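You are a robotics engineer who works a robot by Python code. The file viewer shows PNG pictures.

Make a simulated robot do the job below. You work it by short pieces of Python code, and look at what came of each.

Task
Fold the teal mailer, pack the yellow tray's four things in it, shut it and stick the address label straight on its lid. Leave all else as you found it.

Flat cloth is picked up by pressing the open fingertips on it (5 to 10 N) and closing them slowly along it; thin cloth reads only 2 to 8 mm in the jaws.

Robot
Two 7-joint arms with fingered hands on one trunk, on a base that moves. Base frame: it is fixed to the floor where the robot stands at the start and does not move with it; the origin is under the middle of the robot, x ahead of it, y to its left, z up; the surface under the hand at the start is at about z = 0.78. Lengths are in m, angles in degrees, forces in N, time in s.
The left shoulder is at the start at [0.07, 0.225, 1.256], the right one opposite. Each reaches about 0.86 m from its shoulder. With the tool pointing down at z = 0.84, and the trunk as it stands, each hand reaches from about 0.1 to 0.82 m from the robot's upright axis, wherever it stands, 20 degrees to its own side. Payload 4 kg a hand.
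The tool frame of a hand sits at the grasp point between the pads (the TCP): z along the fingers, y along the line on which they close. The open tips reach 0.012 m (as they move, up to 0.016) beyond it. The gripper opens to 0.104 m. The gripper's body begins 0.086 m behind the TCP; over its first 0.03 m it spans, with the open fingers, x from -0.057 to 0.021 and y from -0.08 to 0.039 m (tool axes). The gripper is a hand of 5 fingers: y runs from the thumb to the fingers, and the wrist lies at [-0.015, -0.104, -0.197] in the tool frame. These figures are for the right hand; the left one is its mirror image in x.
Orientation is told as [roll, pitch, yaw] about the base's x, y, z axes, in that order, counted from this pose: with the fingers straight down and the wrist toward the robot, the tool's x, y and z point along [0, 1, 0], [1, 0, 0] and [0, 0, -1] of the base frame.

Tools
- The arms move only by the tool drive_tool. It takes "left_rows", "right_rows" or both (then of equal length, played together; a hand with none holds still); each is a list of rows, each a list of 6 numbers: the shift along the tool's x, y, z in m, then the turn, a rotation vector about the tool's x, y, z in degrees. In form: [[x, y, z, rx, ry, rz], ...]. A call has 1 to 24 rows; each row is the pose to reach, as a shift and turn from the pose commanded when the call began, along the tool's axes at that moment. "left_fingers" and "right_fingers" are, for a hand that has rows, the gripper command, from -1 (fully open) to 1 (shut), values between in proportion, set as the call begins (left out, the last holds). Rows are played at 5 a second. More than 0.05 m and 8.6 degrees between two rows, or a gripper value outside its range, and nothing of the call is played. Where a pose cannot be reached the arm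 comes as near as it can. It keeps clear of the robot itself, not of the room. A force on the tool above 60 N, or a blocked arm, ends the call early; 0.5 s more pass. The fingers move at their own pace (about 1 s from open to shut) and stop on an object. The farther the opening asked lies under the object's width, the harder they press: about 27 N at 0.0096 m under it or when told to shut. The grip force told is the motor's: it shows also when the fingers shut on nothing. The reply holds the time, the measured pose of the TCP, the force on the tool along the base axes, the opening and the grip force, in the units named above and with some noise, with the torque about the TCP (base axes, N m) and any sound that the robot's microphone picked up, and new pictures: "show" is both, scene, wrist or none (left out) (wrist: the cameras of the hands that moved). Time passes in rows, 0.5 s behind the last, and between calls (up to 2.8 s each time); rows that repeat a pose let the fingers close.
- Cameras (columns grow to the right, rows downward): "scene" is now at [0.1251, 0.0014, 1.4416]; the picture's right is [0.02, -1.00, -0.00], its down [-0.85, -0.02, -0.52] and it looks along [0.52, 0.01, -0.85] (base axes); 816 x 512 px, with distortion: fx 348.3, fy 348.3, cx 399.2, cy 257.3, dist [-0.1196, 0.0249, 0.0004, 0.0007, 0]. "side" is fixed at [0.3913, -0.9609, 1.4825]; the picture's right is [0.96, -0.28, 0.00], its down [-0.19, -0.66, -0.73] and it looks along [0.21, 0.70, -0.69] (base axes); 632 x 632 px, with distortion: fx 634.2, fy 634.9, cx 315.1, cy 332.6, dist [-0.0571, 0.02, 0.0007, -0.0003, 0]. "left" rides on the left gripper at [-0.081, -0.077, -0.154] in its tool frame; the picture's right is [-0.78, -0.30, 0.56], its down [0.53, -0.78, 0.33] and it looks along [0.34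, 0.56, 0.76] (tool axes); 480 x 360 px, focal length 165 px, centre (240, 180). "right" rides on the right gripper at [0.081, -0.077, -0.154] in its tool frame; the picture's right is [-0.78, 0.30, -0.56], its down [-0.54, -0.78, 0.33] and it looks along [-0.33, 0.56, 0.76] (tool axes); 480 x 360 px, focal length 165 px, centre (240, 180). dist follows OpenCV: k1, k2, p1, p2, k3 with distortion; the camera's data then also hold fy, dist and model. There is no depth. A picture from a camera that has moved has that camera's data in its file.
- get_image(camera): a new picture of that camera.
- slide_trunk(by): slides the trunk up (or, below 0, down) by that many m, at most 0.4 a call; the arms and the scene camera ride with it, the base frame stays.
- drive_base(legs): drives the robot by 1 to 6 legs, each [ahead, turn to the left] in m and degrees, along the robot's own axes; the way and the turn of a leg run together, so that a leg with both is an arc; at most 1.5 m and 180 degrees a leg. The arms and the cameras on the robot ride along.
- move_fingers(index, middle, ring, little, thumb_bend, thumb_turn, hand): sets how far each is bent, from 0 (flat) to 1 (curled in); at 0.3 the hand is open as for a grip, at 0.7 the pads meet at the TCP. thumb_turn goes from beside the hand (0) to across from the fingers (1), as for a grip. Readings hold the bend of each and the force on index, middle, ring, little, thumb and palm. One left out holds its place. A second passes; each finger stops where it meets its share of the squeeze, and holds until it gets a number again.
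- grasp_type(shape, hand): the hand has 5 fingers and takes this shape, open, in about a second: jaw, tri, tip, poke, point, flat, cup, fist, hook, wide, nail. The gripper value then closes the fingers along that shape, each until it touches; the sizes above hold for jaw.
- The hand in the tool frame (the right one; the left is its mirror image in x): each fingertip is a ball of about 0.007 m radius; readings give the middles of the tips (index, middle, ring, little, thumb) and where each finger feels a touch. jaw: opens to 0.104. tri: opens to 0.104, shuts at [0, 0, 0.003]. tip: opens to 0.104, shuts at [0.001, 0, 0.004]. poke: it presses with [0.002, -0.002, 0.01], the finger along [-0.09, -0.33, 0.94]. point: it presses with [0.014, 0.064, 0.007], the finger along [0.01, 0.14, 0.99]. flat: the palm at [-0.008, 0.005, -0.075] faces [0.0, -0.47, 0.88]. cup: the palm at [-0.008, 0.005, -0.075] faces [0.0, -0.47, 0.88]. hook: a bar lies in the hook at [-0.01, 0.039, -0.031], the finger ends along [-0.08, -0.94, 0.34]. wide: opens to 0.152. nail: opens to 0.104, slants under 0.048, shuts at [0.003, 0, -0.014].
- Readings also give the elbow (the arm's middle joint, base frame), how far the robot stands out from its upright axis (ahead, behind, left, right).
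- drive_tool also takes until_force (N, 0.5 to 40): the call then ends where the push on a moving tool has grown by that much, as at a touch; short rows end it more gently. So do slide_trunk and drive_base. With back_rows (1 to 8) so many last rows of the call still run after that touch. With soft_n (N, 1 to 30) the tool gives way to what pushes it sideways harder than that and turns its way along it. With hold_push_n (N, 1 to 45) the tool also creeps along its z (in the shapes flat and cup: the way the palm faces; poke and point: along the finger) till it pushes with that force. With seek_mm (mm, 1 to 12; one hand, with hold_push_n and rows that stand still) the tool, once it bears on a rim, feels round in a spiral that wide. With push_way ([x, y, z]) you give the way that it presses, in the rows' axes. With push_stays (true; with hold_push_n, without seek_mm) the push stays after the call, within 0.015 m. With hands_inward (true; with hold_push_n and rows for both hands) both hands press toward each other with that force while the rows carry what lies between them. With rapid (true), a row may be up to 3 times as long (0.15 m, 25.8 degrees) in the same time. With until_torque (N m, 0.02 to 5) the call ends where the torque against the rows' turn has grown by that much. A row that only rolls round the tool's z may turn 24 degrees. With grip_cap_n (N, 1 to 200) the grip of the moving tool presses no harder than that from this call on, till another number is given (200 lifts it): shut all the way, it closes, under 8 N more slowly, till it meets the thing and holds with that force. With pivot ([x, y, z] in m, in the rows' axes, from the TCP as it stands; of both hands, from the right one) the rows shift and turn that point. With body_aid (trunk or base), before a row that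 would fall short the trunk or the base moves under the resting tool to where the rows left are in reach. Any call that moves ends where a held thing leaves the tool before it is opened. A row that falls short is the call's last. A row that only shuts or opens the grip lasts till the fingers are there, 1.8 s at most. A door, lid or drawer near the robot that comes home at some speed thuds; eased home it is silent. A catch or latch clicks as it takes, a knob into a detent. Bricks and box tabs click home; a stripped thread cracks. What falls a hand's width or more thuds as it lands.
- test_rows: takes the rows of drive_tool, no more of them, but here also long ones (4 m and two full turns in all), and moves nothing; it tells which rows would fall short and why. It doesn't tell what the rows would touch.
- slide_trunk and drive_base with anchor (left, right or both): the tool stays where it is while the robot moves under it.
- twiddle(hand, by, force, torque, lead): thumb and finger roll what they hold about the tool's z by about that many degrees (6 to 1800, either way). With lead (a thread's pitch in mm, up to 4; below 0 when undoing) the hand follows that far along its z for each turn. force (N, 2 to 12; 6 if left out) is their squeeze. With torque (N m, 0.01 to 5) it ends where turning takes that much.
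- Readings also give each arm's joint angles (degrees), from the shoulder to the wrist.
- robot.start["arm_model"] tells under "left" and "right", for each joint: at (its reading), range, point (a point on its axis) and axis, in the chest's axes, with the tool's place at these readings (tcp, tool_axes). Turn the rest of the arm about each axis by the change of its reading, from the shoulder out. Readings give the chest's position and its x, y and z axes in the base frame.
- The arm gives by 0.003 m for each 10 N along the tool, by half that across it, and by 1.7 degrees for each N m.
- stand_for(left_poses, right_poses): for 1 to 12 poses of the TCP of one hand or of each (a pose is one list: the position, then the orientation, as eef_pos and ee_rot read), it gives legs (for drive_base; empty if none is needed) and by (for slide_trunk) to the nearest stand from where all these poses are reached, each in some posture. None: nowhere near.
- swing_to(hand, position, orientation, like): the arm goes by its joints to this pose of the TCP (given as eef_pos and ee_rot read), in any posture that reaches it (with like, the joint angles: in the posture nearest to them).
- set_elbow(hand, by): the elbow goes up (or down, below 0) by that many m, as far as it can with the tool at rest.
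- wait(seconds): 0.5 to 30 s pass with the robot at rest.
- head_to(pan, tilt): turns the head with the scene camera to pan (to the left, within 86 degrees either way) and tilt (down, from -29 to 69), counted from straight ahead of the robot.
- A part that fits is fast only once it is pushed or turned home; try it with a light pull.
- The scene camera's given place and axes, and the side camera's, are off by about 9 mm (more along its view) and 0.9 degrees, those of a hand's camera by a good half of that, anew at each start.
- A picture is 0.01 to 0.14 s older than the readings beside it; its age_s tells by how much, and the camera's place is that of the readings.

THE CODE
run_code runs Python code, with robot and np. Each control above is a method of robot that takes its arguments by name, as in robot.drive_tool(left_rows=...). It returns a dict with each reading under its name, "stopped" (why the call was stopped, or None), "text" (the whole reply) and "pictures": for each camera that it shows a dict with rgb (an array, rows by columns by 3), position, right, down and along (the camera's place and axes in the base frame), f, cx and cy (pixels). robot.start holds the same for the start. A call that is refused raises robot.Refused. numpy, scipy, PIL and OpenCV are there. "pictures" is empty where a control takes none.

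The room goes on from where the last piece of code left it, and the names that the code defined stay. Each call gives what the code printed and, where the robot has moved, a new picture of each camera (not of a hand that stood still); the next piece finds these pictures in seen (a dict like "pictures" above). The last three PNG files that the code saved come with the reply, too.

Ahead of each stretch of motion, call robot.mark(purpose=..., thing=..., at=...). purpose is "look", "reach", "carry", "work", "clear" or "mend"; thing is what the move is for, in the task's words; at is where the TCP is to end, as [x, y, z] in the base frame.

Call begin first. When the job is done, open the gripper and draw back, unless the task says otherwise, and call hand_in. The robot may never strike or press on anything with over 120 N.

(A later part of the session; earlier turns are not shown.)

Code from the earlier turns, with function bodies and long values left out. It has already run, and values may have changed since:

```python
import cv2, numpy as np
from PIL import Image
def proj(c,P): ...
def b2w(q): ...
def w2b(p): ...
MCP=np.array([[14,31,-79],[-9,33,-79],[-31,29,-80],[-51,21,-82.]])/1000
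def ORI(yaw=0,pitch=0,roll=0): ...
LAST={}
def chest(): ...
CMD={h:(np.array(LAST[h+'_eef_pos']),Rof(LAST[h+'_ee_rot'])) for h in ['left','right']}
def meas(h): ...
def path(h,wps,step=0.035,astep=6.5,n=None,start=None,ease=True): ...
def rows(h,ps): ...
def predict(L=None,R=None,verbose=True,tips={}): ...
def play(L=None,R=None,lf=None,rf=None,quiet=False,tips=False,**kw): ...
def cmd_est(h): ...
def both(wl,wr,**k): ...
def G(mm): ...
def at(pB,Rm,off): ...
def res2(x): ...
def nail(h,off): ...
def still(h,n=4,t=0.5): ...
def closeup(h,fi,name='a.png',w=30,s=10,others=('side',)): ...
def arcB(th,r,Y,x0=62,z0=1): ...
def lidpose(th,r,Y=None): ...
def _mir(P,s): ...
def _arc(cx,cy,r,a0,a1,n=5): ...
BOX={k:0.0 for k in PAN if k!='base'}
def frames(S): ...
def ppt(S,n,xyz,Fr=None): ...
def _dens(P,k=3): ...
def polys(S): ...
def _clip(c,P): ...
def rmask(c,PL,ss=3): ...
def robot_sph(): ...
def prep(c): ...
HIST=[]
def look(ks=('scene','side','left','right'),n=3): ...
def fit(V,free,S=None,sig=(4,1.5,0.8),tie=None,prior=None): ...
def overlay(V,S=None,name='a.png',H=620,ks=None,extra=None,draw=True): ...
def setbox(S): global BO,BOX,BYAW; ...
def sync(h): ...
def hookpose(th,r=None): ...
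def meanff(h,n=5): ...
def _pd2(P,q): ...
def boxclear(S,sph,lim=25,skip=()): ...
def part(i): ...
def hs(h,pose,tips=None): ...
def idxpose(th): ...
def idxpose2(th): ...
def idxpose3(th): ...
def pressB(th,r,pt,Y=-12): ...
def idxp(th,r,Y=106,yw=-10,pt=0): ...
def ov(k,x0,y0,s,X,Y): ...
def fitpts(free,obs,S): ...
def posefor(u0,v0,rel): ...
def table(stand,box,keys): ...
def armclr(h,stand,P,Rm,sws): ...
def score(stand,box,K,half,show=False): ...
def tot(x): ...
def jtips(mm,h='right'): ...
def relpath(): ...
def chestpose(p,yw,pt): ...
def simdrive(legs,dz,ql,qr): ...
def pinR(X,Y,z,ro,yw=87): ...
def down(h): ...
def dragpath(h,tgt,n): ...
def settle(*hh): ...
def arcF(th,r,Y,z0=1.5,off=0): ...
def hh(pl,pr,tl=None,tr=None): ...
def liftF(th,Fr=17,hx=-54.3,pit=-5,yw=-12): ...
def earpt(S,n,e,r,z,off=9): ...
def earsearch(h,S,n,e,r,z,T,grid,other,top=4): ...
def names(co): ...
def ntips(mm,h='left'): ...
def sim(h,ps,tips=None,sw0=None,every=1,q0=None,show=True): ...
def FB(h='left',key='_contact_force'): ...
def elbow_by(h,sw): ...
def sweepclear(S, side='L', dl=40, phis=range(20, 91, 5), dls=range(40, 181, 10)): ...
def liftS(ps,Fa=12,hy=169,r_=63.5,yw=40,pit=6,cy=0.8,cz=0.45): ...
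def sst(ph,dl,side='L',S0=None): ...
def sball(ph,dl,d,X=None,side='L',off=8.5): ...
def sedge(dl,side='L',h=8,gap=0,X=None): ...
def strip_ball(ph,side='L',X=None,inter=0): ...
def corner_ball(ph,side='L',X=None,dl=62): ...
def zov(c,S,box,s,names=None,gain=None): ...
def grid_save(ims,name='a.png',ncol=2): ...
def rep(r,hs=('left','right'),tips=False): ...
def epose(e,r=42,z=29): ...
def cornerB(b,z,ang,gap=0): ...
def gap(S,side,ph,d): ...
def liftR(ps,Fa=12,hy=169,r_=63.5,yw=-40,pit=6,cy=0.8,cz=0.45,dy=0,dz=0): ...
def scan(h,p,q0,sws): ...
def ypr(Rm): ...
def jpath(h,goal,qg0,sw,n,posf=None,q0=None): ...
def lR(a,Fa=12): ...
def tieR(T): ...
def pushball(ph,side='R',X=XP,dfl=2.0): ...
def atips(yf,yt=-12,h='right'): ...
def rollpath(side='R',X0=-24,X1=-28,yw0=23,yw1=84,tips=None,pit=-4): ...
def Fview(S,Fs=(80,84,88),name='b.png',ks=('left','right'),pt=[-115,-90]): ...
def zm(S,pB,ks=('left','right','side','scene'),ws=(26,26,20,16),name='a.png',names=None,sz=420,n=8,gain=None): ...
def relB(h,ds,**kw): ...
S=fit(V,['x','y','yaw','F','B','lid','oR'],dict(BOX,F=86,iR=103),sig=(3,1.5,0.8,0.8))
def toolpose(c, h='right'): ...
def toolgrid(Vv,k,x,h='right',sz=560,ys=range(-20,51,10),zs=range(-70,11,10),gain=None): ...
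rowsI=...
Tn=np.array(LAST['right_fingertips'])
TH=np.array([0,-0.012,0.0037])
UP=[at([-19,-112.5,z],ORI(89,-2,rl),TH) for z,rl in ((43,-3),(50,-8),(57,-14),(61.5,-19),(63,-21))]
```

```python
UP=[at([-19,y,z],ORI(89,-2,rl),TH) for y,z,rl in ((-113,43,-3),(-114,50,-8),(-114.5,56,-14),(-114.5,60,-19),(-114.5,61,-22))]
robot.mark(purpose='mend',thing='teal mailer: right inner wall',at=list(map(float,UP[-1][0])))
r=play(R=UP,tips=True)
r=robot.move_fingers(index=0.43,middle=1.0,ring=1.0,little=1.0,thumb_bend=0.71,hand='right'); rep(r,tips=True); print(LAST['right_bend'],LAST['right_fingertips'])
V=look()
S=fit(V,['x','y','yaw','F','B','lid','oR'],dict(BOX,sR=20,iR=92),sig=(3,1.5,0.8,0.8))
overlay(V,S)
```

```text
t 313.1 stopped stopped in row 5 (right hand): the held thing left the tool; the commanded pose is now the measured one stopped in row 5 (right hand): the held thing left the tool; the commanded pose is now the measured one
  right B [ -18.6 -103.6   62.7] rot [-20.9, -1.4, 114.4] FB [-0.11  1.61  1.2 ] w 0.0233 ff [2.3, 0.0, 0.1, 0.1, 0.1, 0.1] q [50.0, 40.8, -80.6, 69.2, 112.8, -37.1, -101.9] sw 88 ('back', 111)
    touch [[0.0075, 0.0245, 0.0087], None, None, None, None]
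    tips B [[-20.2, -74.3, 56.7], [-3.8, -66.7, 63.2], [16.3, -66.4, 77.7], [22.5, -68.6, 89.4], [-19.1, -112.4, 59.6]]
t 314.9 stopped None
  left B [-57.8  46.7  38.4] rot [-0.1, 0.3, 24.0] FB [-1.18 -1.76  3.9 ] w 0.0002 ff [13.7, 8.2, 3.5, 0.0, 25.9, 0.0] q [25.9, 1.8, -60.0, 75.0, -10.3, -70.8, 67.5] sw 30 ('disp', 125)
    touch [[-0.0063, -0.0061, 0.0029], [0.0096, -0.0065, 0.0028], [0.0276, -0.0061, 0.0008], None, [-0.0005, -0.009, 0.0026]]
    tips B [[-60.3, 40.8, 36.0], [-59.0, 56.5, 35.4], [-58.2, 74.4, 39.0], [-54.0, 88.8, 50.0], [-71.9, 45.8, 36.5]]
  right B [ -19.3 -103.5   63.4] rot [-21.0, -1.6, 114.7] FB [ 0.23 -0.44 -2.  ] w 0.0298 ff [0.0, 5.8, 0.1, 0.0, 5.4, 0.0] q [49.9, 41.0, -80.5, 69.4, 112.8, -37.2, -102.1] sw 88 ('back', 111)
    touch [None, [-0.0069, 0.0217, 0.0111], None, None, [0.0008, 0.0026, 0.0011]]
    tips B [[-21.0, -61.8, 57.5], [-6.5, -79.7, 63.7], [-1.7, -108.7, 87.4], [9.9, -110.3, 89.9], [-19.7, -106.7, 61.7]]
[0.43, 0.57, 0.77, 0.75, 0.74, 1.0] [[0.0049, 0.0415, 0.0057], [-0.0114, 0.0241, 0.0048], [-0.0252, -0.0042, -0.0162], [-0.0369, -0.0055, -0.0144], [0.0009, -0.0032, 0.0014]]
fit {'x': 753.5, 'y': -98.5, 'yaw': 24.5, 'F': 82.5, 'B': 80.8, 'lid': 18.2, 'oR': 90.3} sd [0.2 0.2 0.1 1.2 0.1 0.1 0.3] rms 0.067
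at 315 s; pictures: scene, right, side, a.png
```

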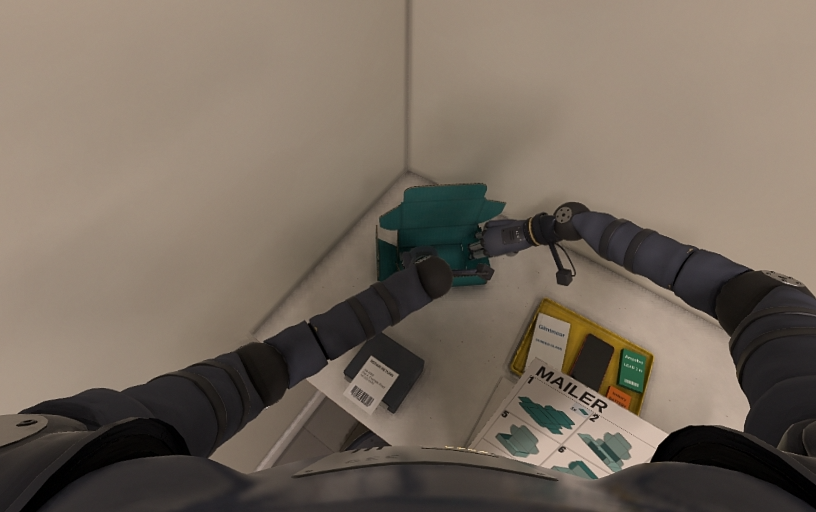

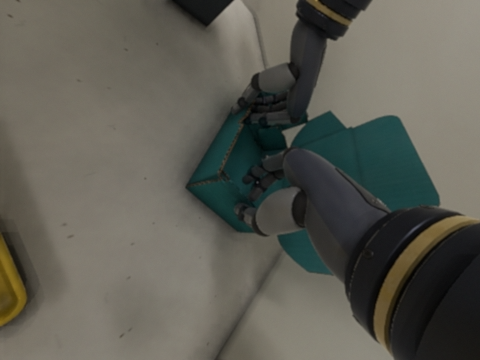

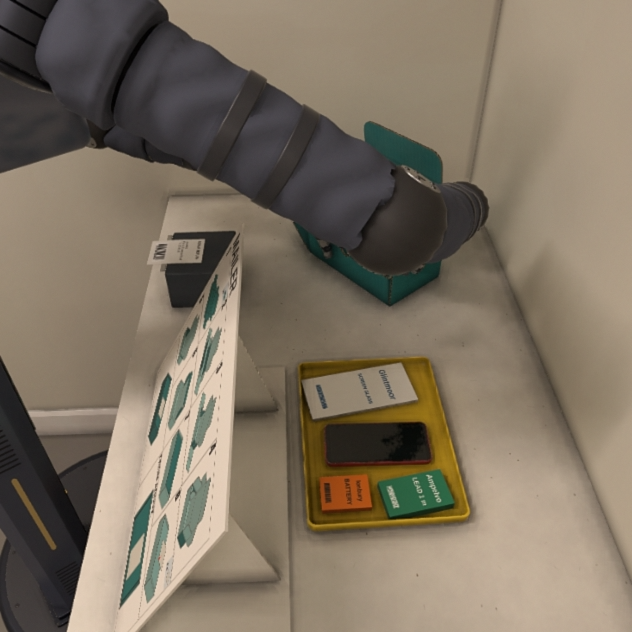

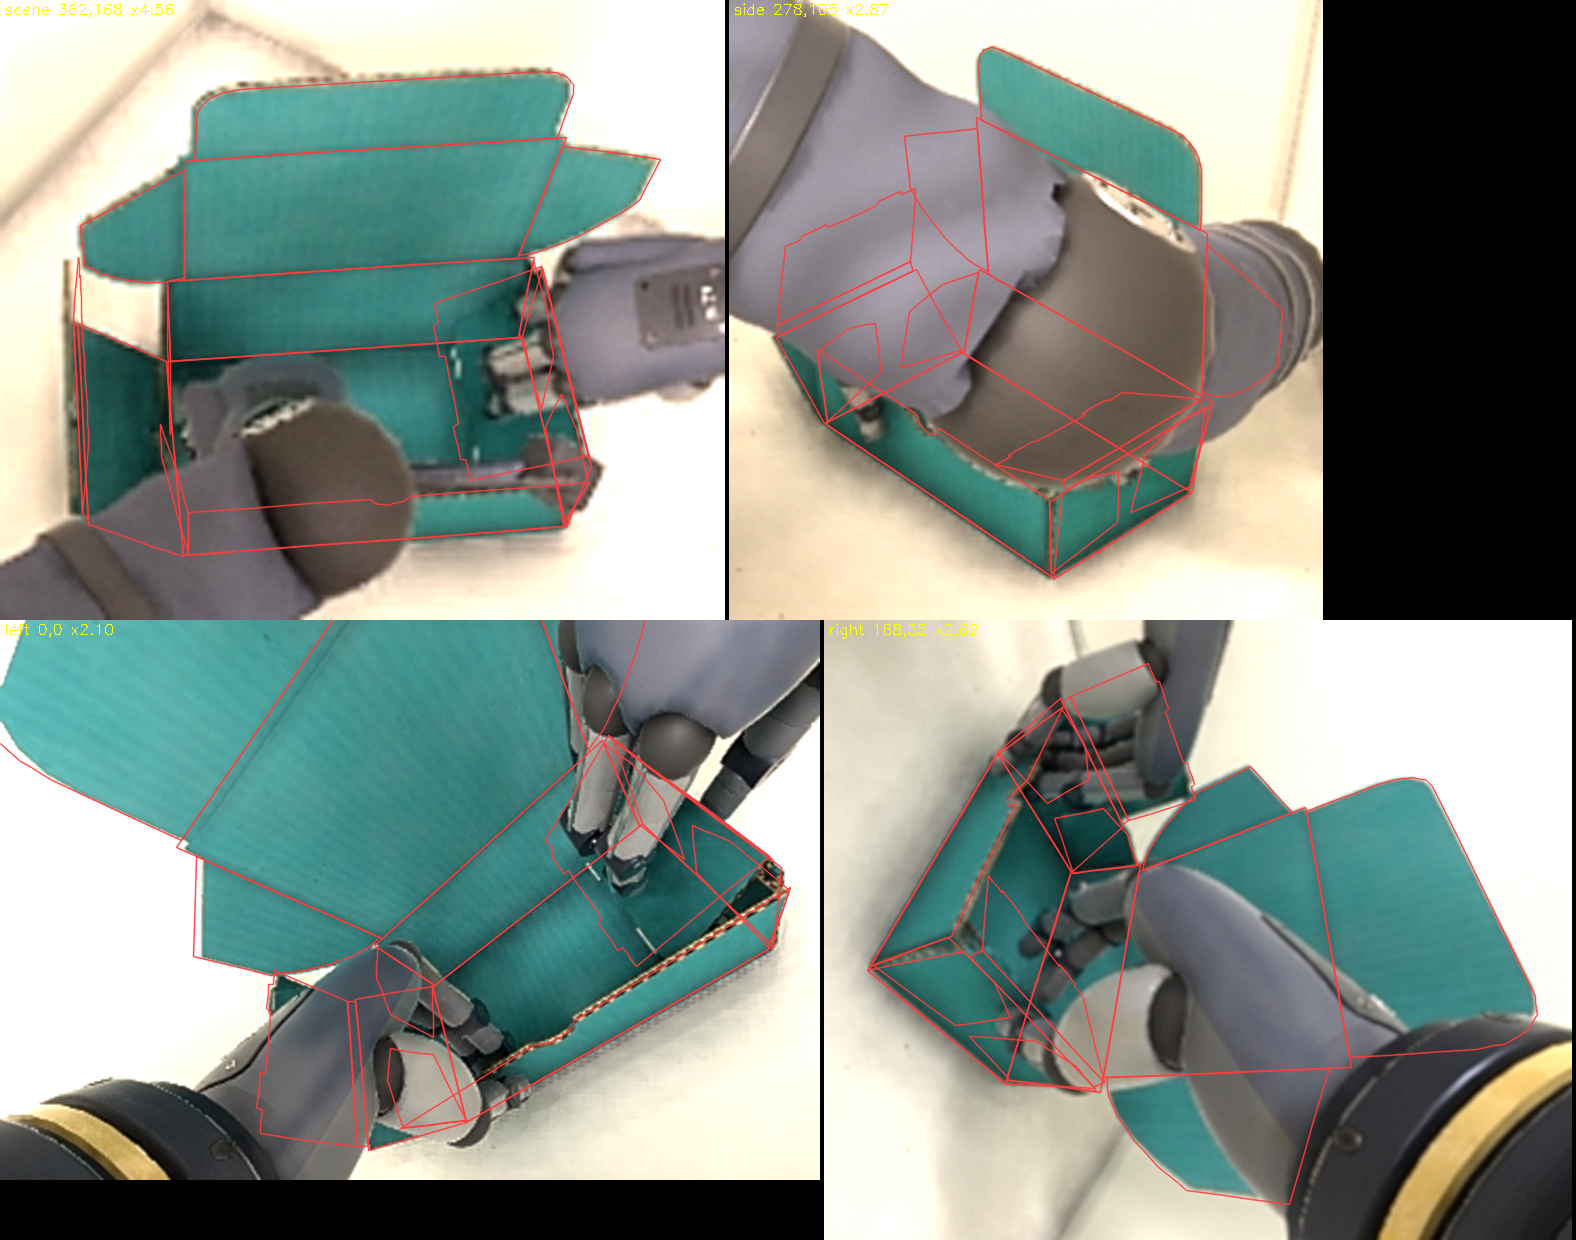

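```python
setbox(S)
r=robot.move_fingers(index=0.44,middle=0.44,ring=1.0,little=1.0,hand='right'); rep(r,tips=True); print(LAST['right_bend'],LAST['right_fingertips'])
V=look()
S=fit(V,['x','y','yaw','F','B','lid','oR'],dict(BOX,sR=20,iR=100),sig=(3,1.5,0.8,0.8))
overlay(V,S)
```

```text
t 316.1 stopped None
  left B [-59.9  43.9  38.2] rot [-0.1, 0.3, 24.0] FB [-1.02 -1.51  3.9 ] w 0.0002 ff [13.7, 8.4, 3.5, 0.0, 25.8, 0.0] q [25.9, 1.8, -60.0, 74.9, -10.3, -70.8, 67.5] sw 30 ('disp', 125)
    touch [[-0.0055, -0.0061, 0.0031], [0.0101, -0.0056, 0.0029], [0.0284, -0.0056, 0.0], None, [-0.0014, -0.0085, 0.002]]
    tips B [[-62.2, 38.0, 35.8], [-61.3, 53.7, 35.2], [-60.8, 71.6, 38.8], [-57.0, 86.0, 49.8], [-73.9, 42.7, 36.3]]
  right B [ -18.1 -106.    63.8] rot [-20.9, -1.4, 114.4] FB [ 0.8  0.3 -0.2] w 0.0338 ff [0.9, 0.0, 0.0, 0.0, 1.0, 0.0] q [50.0, 41.1, -80.6, 69.5, 112.6, -37.1, -101.7] sw 88 ('back', 111)
    touch [[0.0078, 0.0393, 0.0085], None, None, None, [0.0004, 0.0003, 0.0023]]
    tips B [[-22.1, -63.8, 59.7], [-6.0, -65.2, 65.1], [-13.4, -130.0, 115.9], [2.0, -125.1, 102.3], [-18.6, -112.6, 61.7]]
[0.43, 0.44, 0.92, 0.82, 0.71, 1.0] [[0.0056, 0.0421, 0.0034], [-0.0114, 0.0409, 0.004], [-0.0233, -0.0227, -0.0475], [-0.0328, -0.0181, -0.0292], [0.0011, -0.0066, 0.0017]]
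fit {'x': 753.5, 'y': -98.1, 'yaw': 24.7, 'F': 82.9, 'B': 80.4, 'lid': 18.8, 'oR': 91.1} sd [0.2 0.2 0.1 1.3 0.1 0.1 0.3] rms 0.062
at 317 s; pictures: scene, right, side, a.png
```

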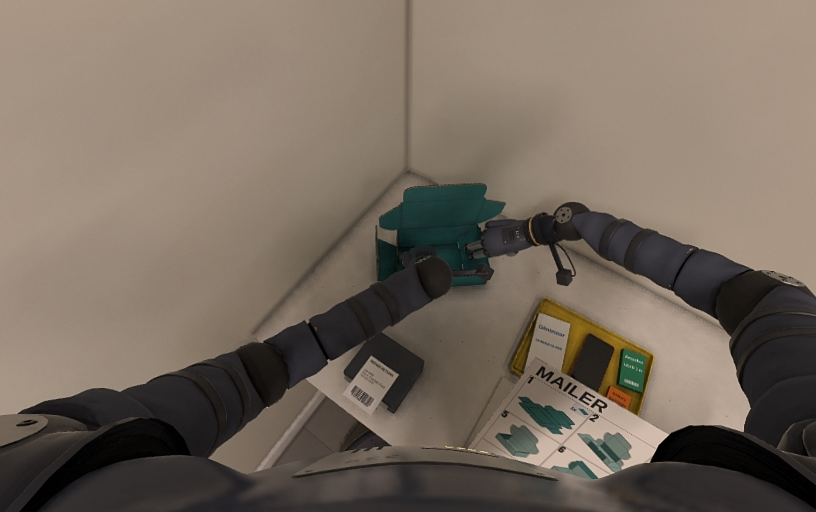

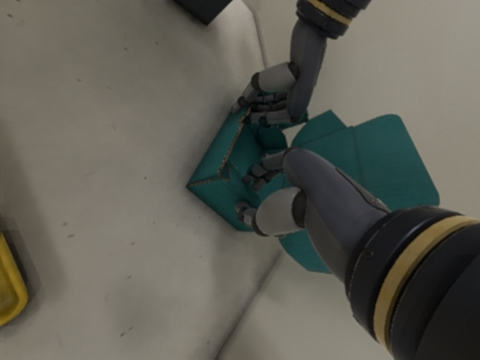

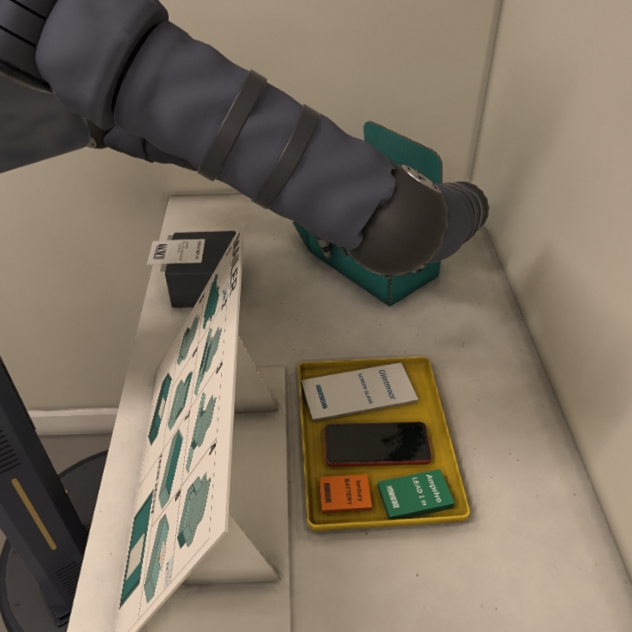

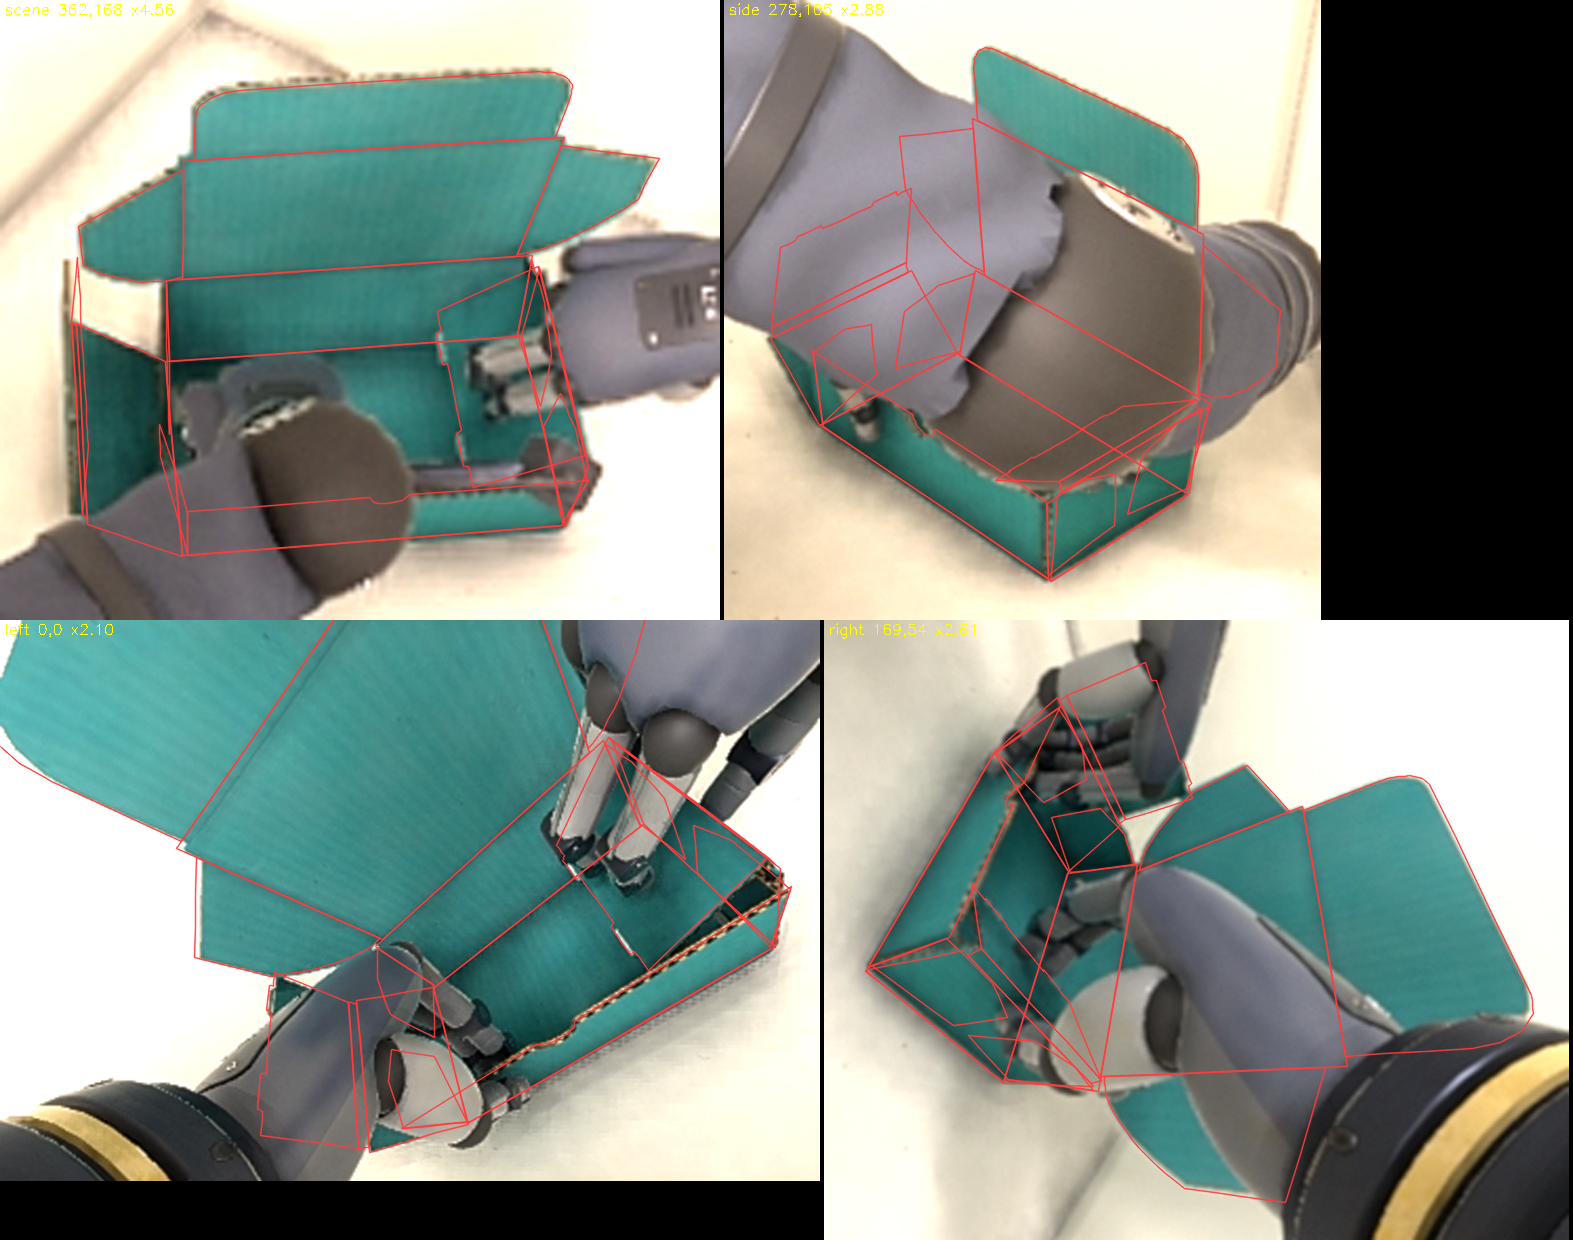

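```python
setbox(S); sync('right')
DN=[(b2w([-18,-105,z]),ORI(89.5,-1,rl)) for z,rl in ((61,-17),(57,-11),(53,-6),(49,-2),(45,0),(42,0),(42,0))]
robot.mark(purpose='work',thing='teal mailer: top of the right wall',at=list(map(float,DN[-1][0])))
r=play(R=DN,tips=True); print(LAST['right_bend'],LAST['right_fingertips'])
print([None if t is None else nail('right',t).tolist() for t in r.get('right_touch',[])])
V=look()
zm(dict(BOX,sR=45,iR=95),[-58,-92,58],names=['F','eFR','oR','sR','iR'],ws=(30,30,22,30))
overlay(V,dict(BOX,sR=45,iR=95),name='b.png')
```

```text
t 317.9 stopped stopped in row 5 (right hand): the held thing left the tool; the commanded pose is now the measured one stopped in row 5 (right hand): the held thing left the tool; the commanded pose is now the measured one
  right B [ -19.1 -104.1   51.7] rot [-3.9, -1.4, 114.3] FB [0.05 1.08 0.1 ] w 0.0344 ff [0.4, 1.0, 0.0, 0.1, 0.3, 0.0] q [54.5, 30.1, -81.3, 49.6, 116.2, -56.3, -98.0] sw 86 ('back', 67)
    touch [[0.007, 0.0379, 0.0082], [-0.0089, 0.0386, 0.0099], None, None, [0.0003, 0.0008, 0.0036]]
    tips B [[-24.2, -61.9, 49.0], [-7.6, -63.4, 49.6], [1.6, -115.9, 116.2], [9.6, -126.1, 98.6], [-19.0, -111.0, 49.1]]
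[0.43, 0.44, 1.0, 0.89, 0.72, 1.0] [[0.0056, 0.0421, 0.0034], [-0.011, 0.0407, 0.0039], [-0.0251, -0.0101, -0.0632], [-0.032, -0.0206, -0.0453], [0.0, -0.0069, 0.0024]]
[[-25.3, -66.0, 44.0], [-9.3, -65.4, 43.4], None, None, [-19.2, -103.2, 48.1]]
at 319 s; pictures: scene, right, side, a.png, b.png
```

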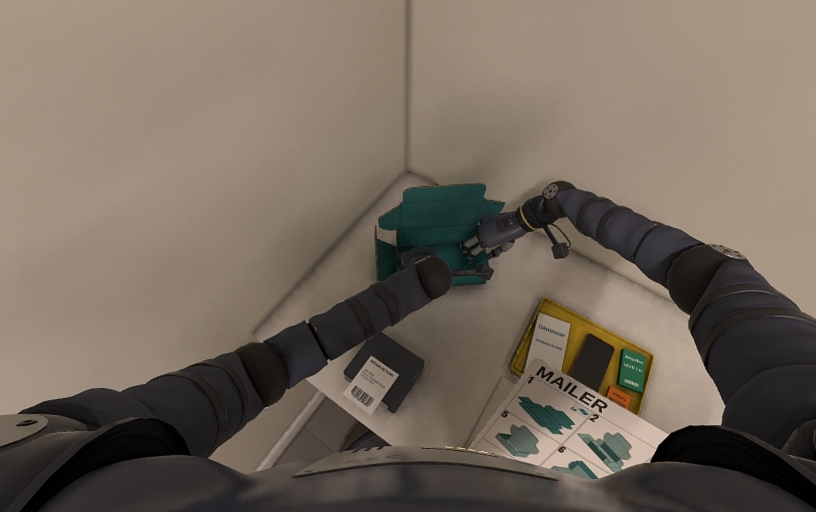

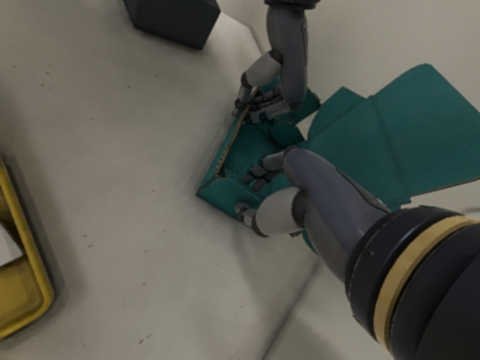

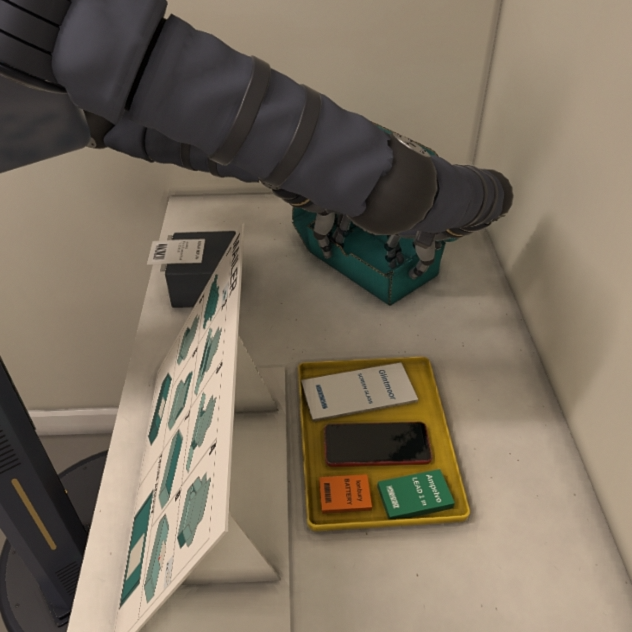

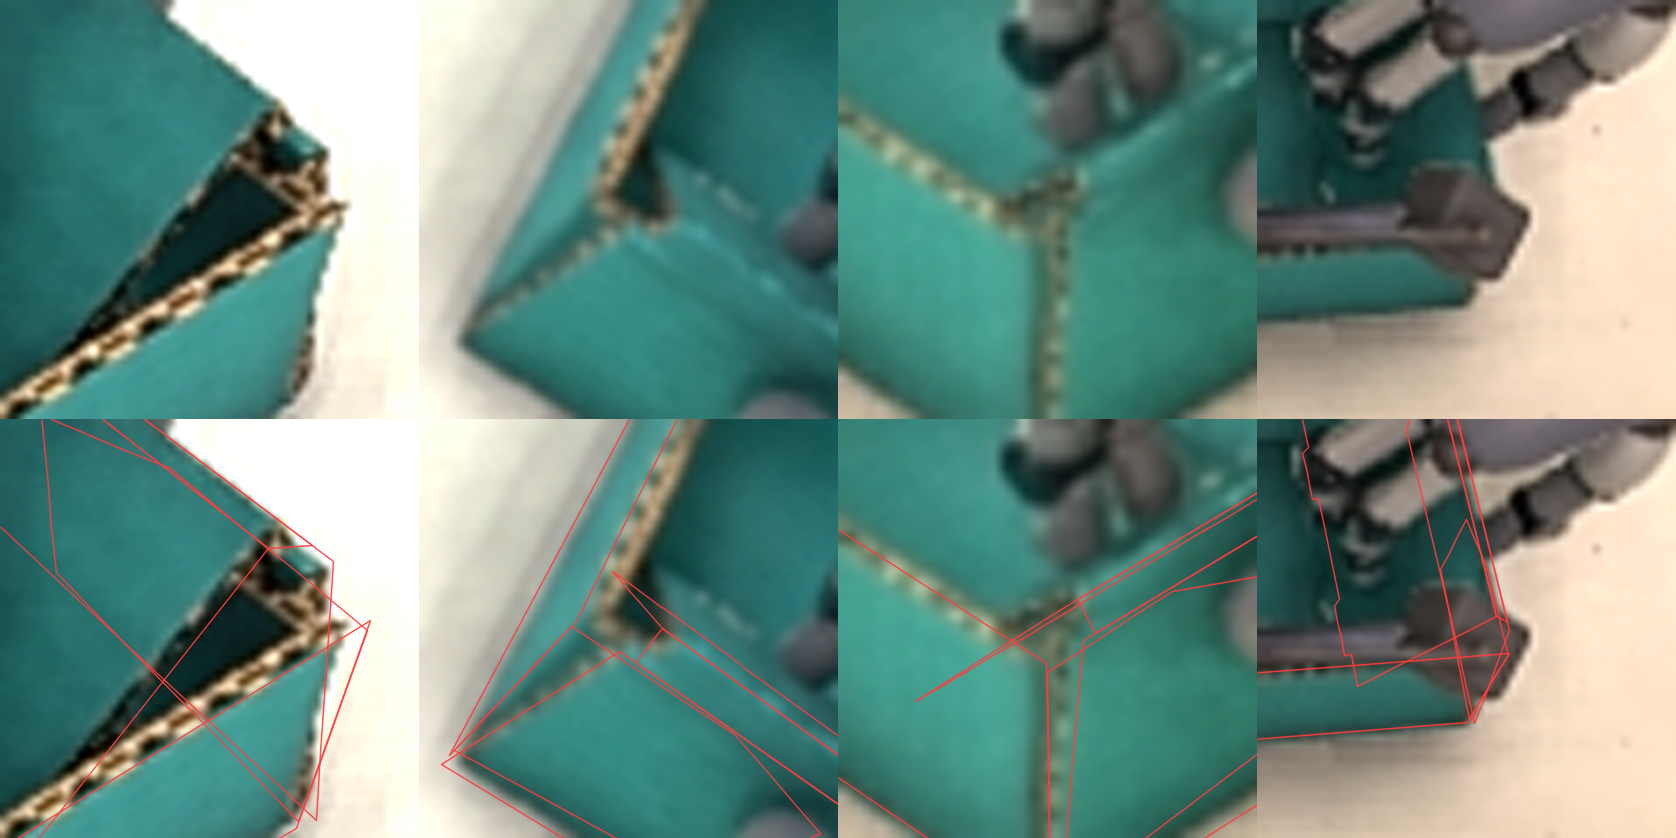

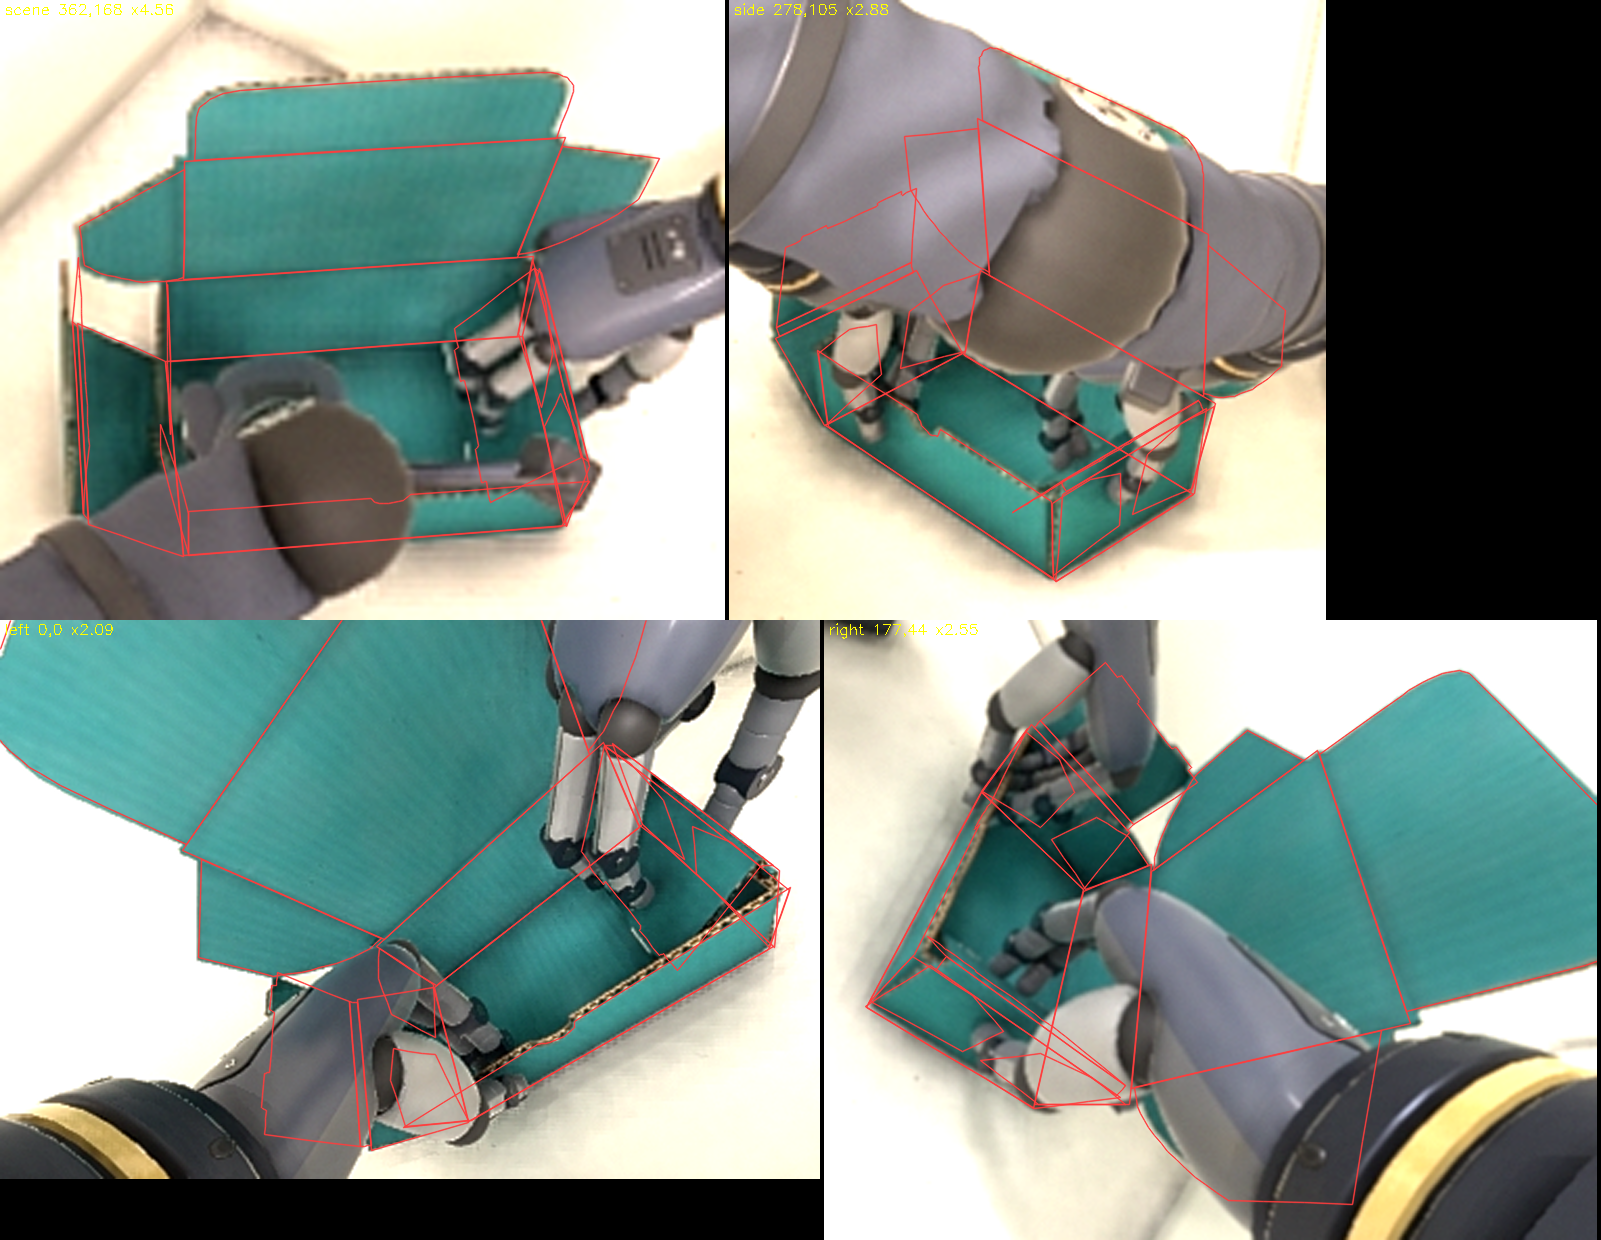

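```python
sync('right')
DN=[(b2w([-18,-104.5,z]),ORI(89.5,-1,rl)) for z,rl in ((48,-2),(44,0),(40,0),(37,0),(37,0),(37,0))]
robot.mark(purpose='work',thing='teal mailer: top of the right wall',at=list(map(float,DN[-1][0])))
r=play(R=DN,tips=True); print(LAST['right_bend'],LAST['right_fingertips'])
print([None if t is None else nail('right',t).tolist() for t in r.get('right_touch',[])])
V=look()
zm(dict(BOX,sR=45,iR=95),[-58,-92,58],names=['F','eFR','oR','sR','iR'],ws=(30,30,22,30))
overlay(V,dict(BOX,sR=45,iR=95),name='b.png')
```

```text
t 320.0 stopped stopped in row 5 (right hand): the held thing left the tool; the commanded pose is now the measured one stopped in row 5 (right hand): the held thing left the tool; the commanded pose is now the measured one
  right B [ -17.2 -102.4   40.6] rot [-0.1, -1.7, 114.2] FB [0.38 0.82 1.1 ] w 0.034 ff [1.3, 0.4, 0.0, 0.0, 0.7, 0.0] q [54.6, 24.9, -80.4, 39.6, 117.4, -61.8, -100.6] sw 85 ('back', 56)
    touch [[0.0089, 0.0368, 0.0075], [-0.0104, 0.036, 0.0071], None, None, [0.0002, -0.0004, 0.0021]]
    tips B [[-24.4, -61.2, 37.8], [-5.8, -61.1, 38.9], [7.8, -113.4, 103.6], [18.1, -117.9, 104.9], [-17.3, -109.2, 38.0]]
[0.44, 0.44, 1.0, 0.98, 0.71, 1.0] [[0.0075, 0.041, 0.004], [-0.0111, 0.0413, 0.0029], [-0.0252, -0.009, -0.0633], [-0.0355, -0.0133, -0.0647], [0.0, -0.0069, 0.0024]]
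[[-25.8, -65.3, 34.2], [-6.5, -66.2, 34.6], None, None, [-17.4, -102.7, 38.5]]
at 320 s; pictures: scene, right, side, a.png, b.png
```

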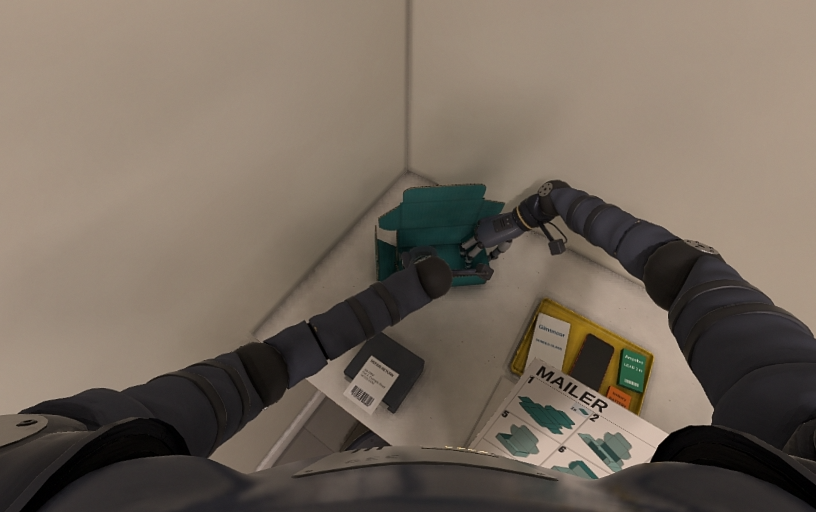

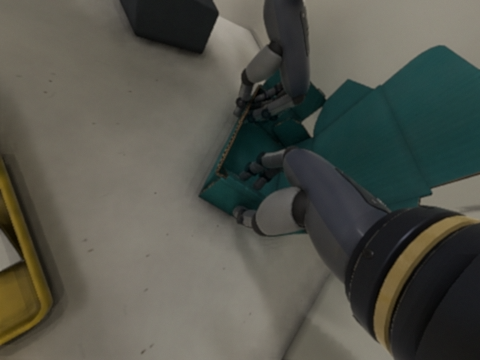

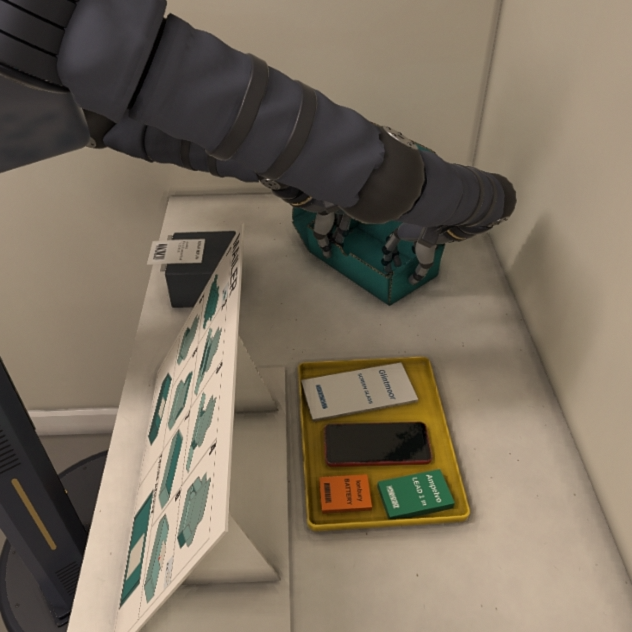

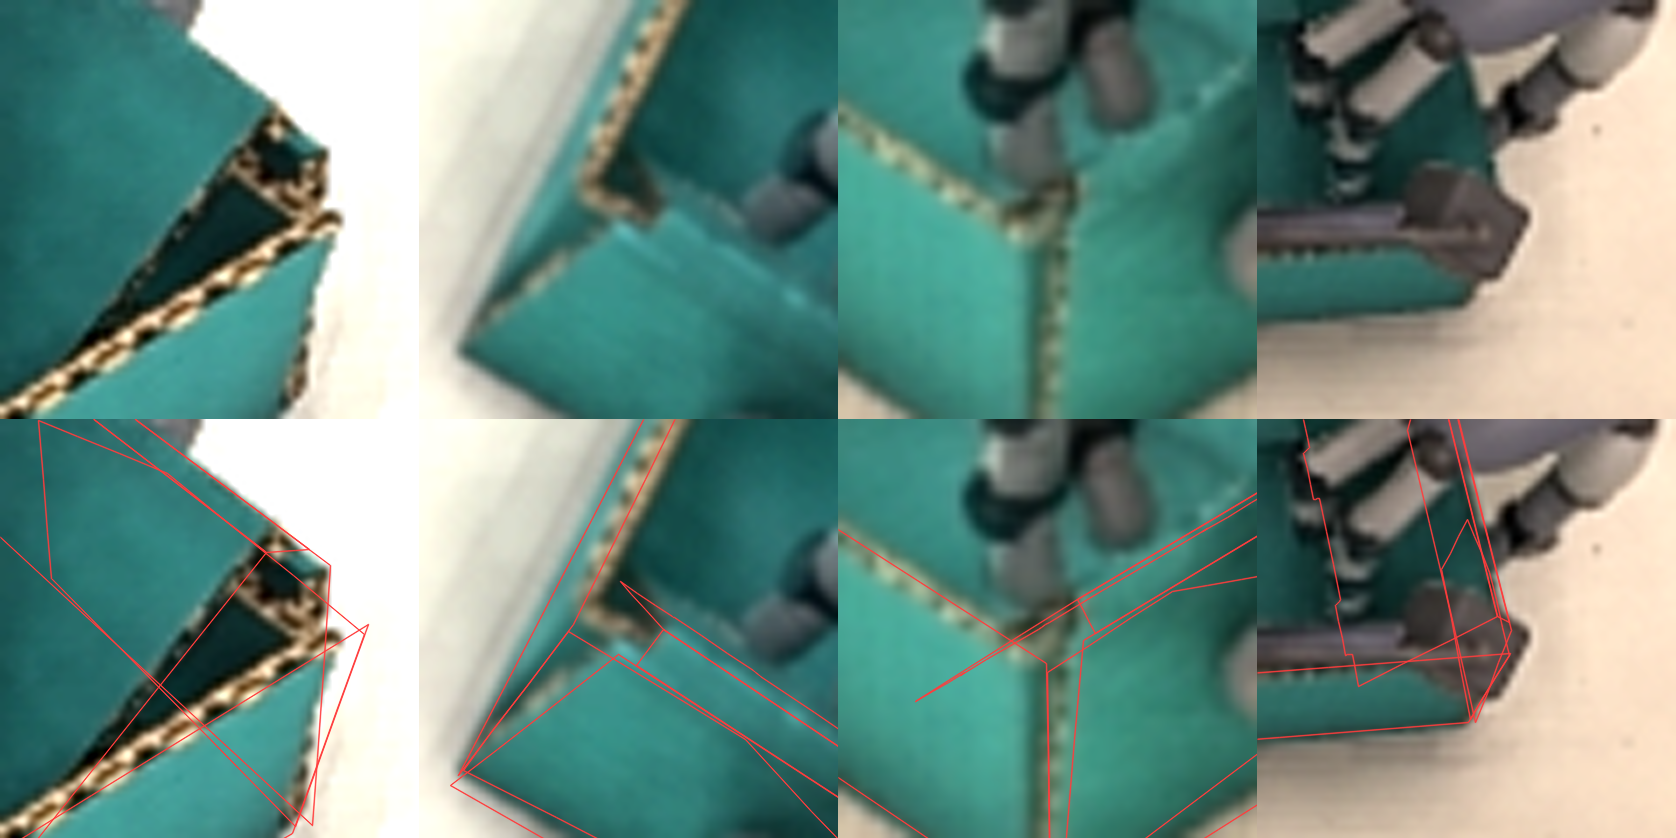

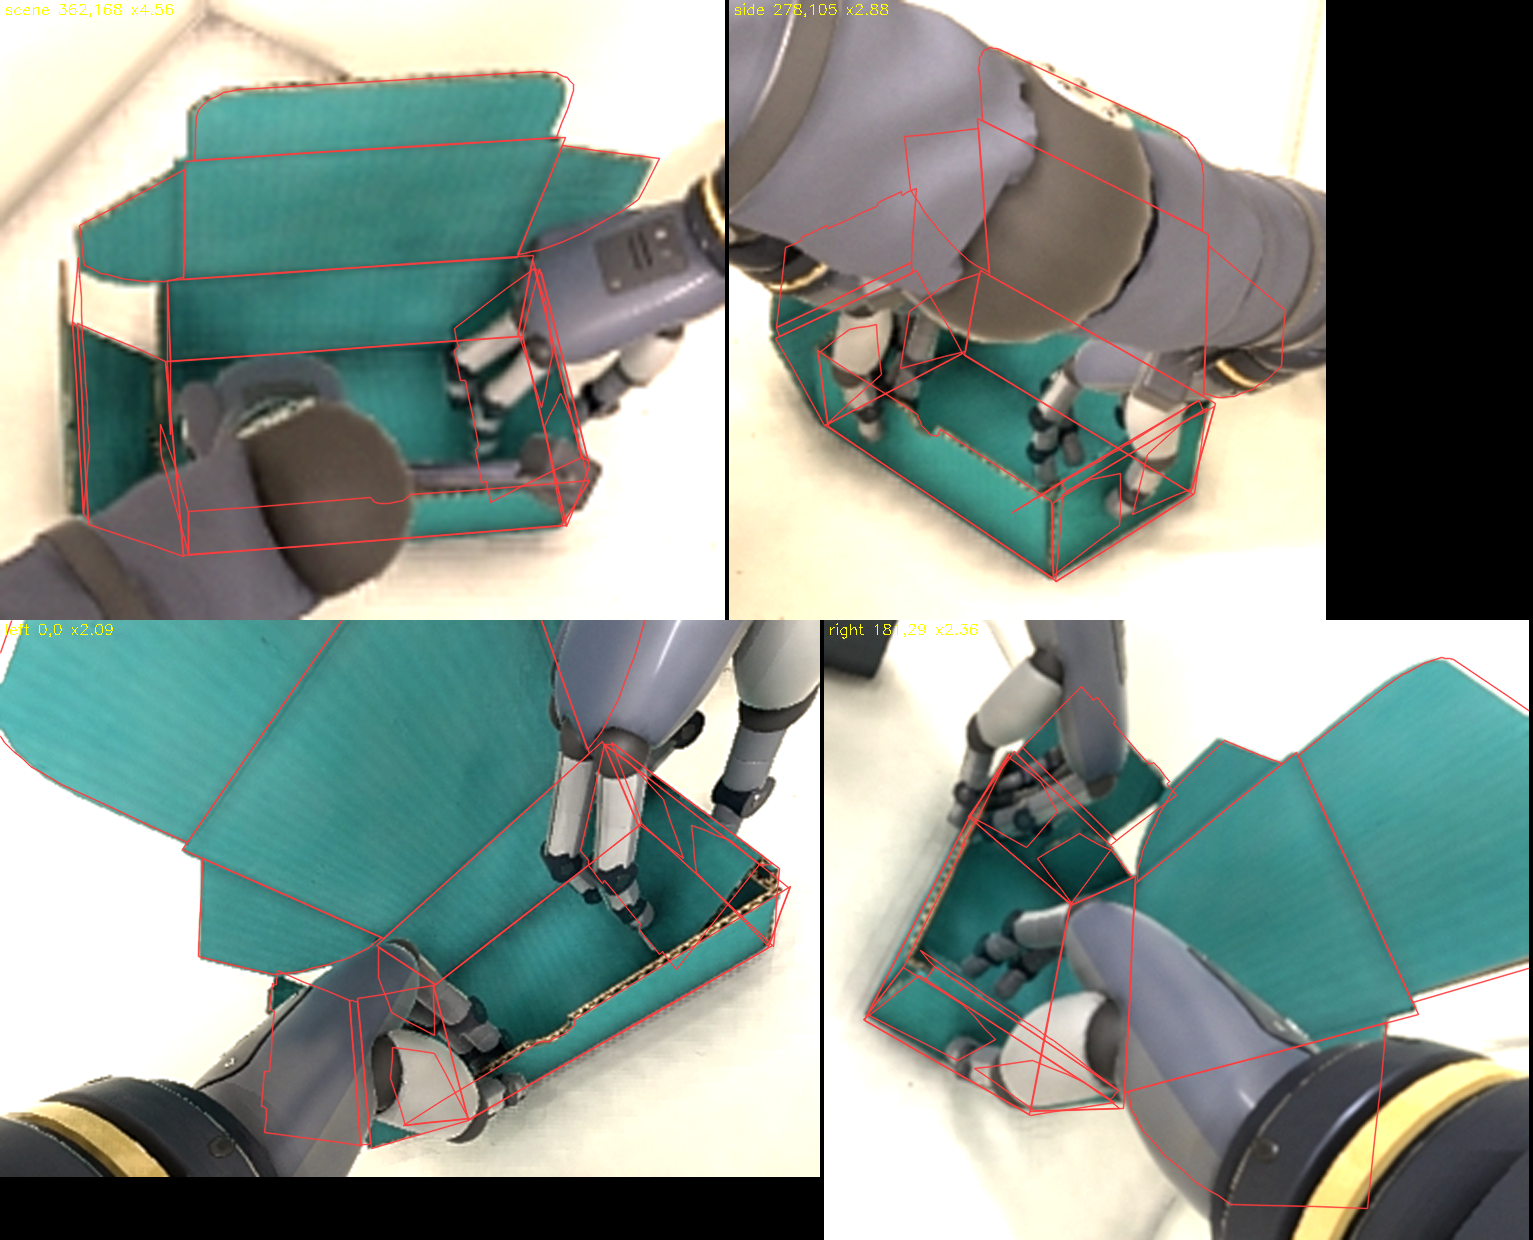

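```python
sync('right')
robot.mark(purpose='work',thing='teal mailer: top of the right wall',at=list(map(float,CMD['right'][0]-[0,0,0.008])))
r=robot.drive_tool(right_rows=[[0,0,0,0,0,0]]*6,hold_push_n=25,push_stays=True); rep(r,tips=True); print(LAST['right_bend'],LAST['right_fingertips'])
print([None if t is None else nail('right',t).tolist() for t in r.get('right_touch',[])])
V=look()
zm(dict(BOX,sR=70,iR=90),[-58,-92,58],names=['F','eFR','oR','sR','iR'],ws=(30,30,22,30))
overlay(V,dict(BOX,sR=70,iR=90),name='b.png')
```

```text
t 321.8 stopped None
  left B [-59.8  43.5  38.6] rot [-0.1, 0.2, 24.1] FB [ 2.66 -0.67  2.9 ] w 0.0002 ff [14.1, 10.2, 3.9, 0.0, 25.1, 0.0] q [25.9, 1.7, -60.0, 74.6, -10.5, -70.6, 67.5] sw 30 ('disp', 125)
    touch [[-0.0058, -0.0059, 0.0032], [0.011, -0.0064, 0.0042], [0.0265, -0.0072, 0.0001], None, [-0.0001, -0.009, 0.0023]]
    tips B [[-62.2, 37.7, 36.2], [-61.6, 54.9, 36.0], [-61.5, 70.4, 39.5], [-57.0, 85.7, 50.2], [-73.4, 43.7, 36.1]]
  right B [ -15.9 -102.1   38.5] rot [-1.5, -1.8, 114.5] FB [-4.16 -4.03 25.2 ] w 0.0323 ff [1.2, 0.3, 22.4, 0.0, 10.0, 0.0] q [54.2, 24.0, -79.3, 37.5, 117.3, -61.7, -103.0] sw 84 ('back', 58)
    touch [[0.009, 0.0376, 0.0087], None, [-0.028, 0.0079, -0.0325], None, [0.0038, 0.0008, 0.0012]]
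    tips B [[-24.9, -59.2, 34.6], [-3.6, -59.9, 37.0], [7.5, -115.5, 100.3], [18.5, -113.4, 106.9], [-18.9, -105.3, 38.3]]
[0.42, 0.43, 0.99, 1.0, 0.67, 1.0] [[0.0093, 0.0427, 0.005], [-0.0121, 0.0422, 0.0031], [-0.025, -0.0114, -0.0616], [-0.0362, -0.0091, -0.0678], [0.003, -0.0032, 0.0]]
[[-24.5, -64.2, 30.8], None, [11.3, -95.3, 72.0], None, [-19.6, -101.2, 37.2]]
at 322 s; pictures: scene, side, a.png, b.png
```

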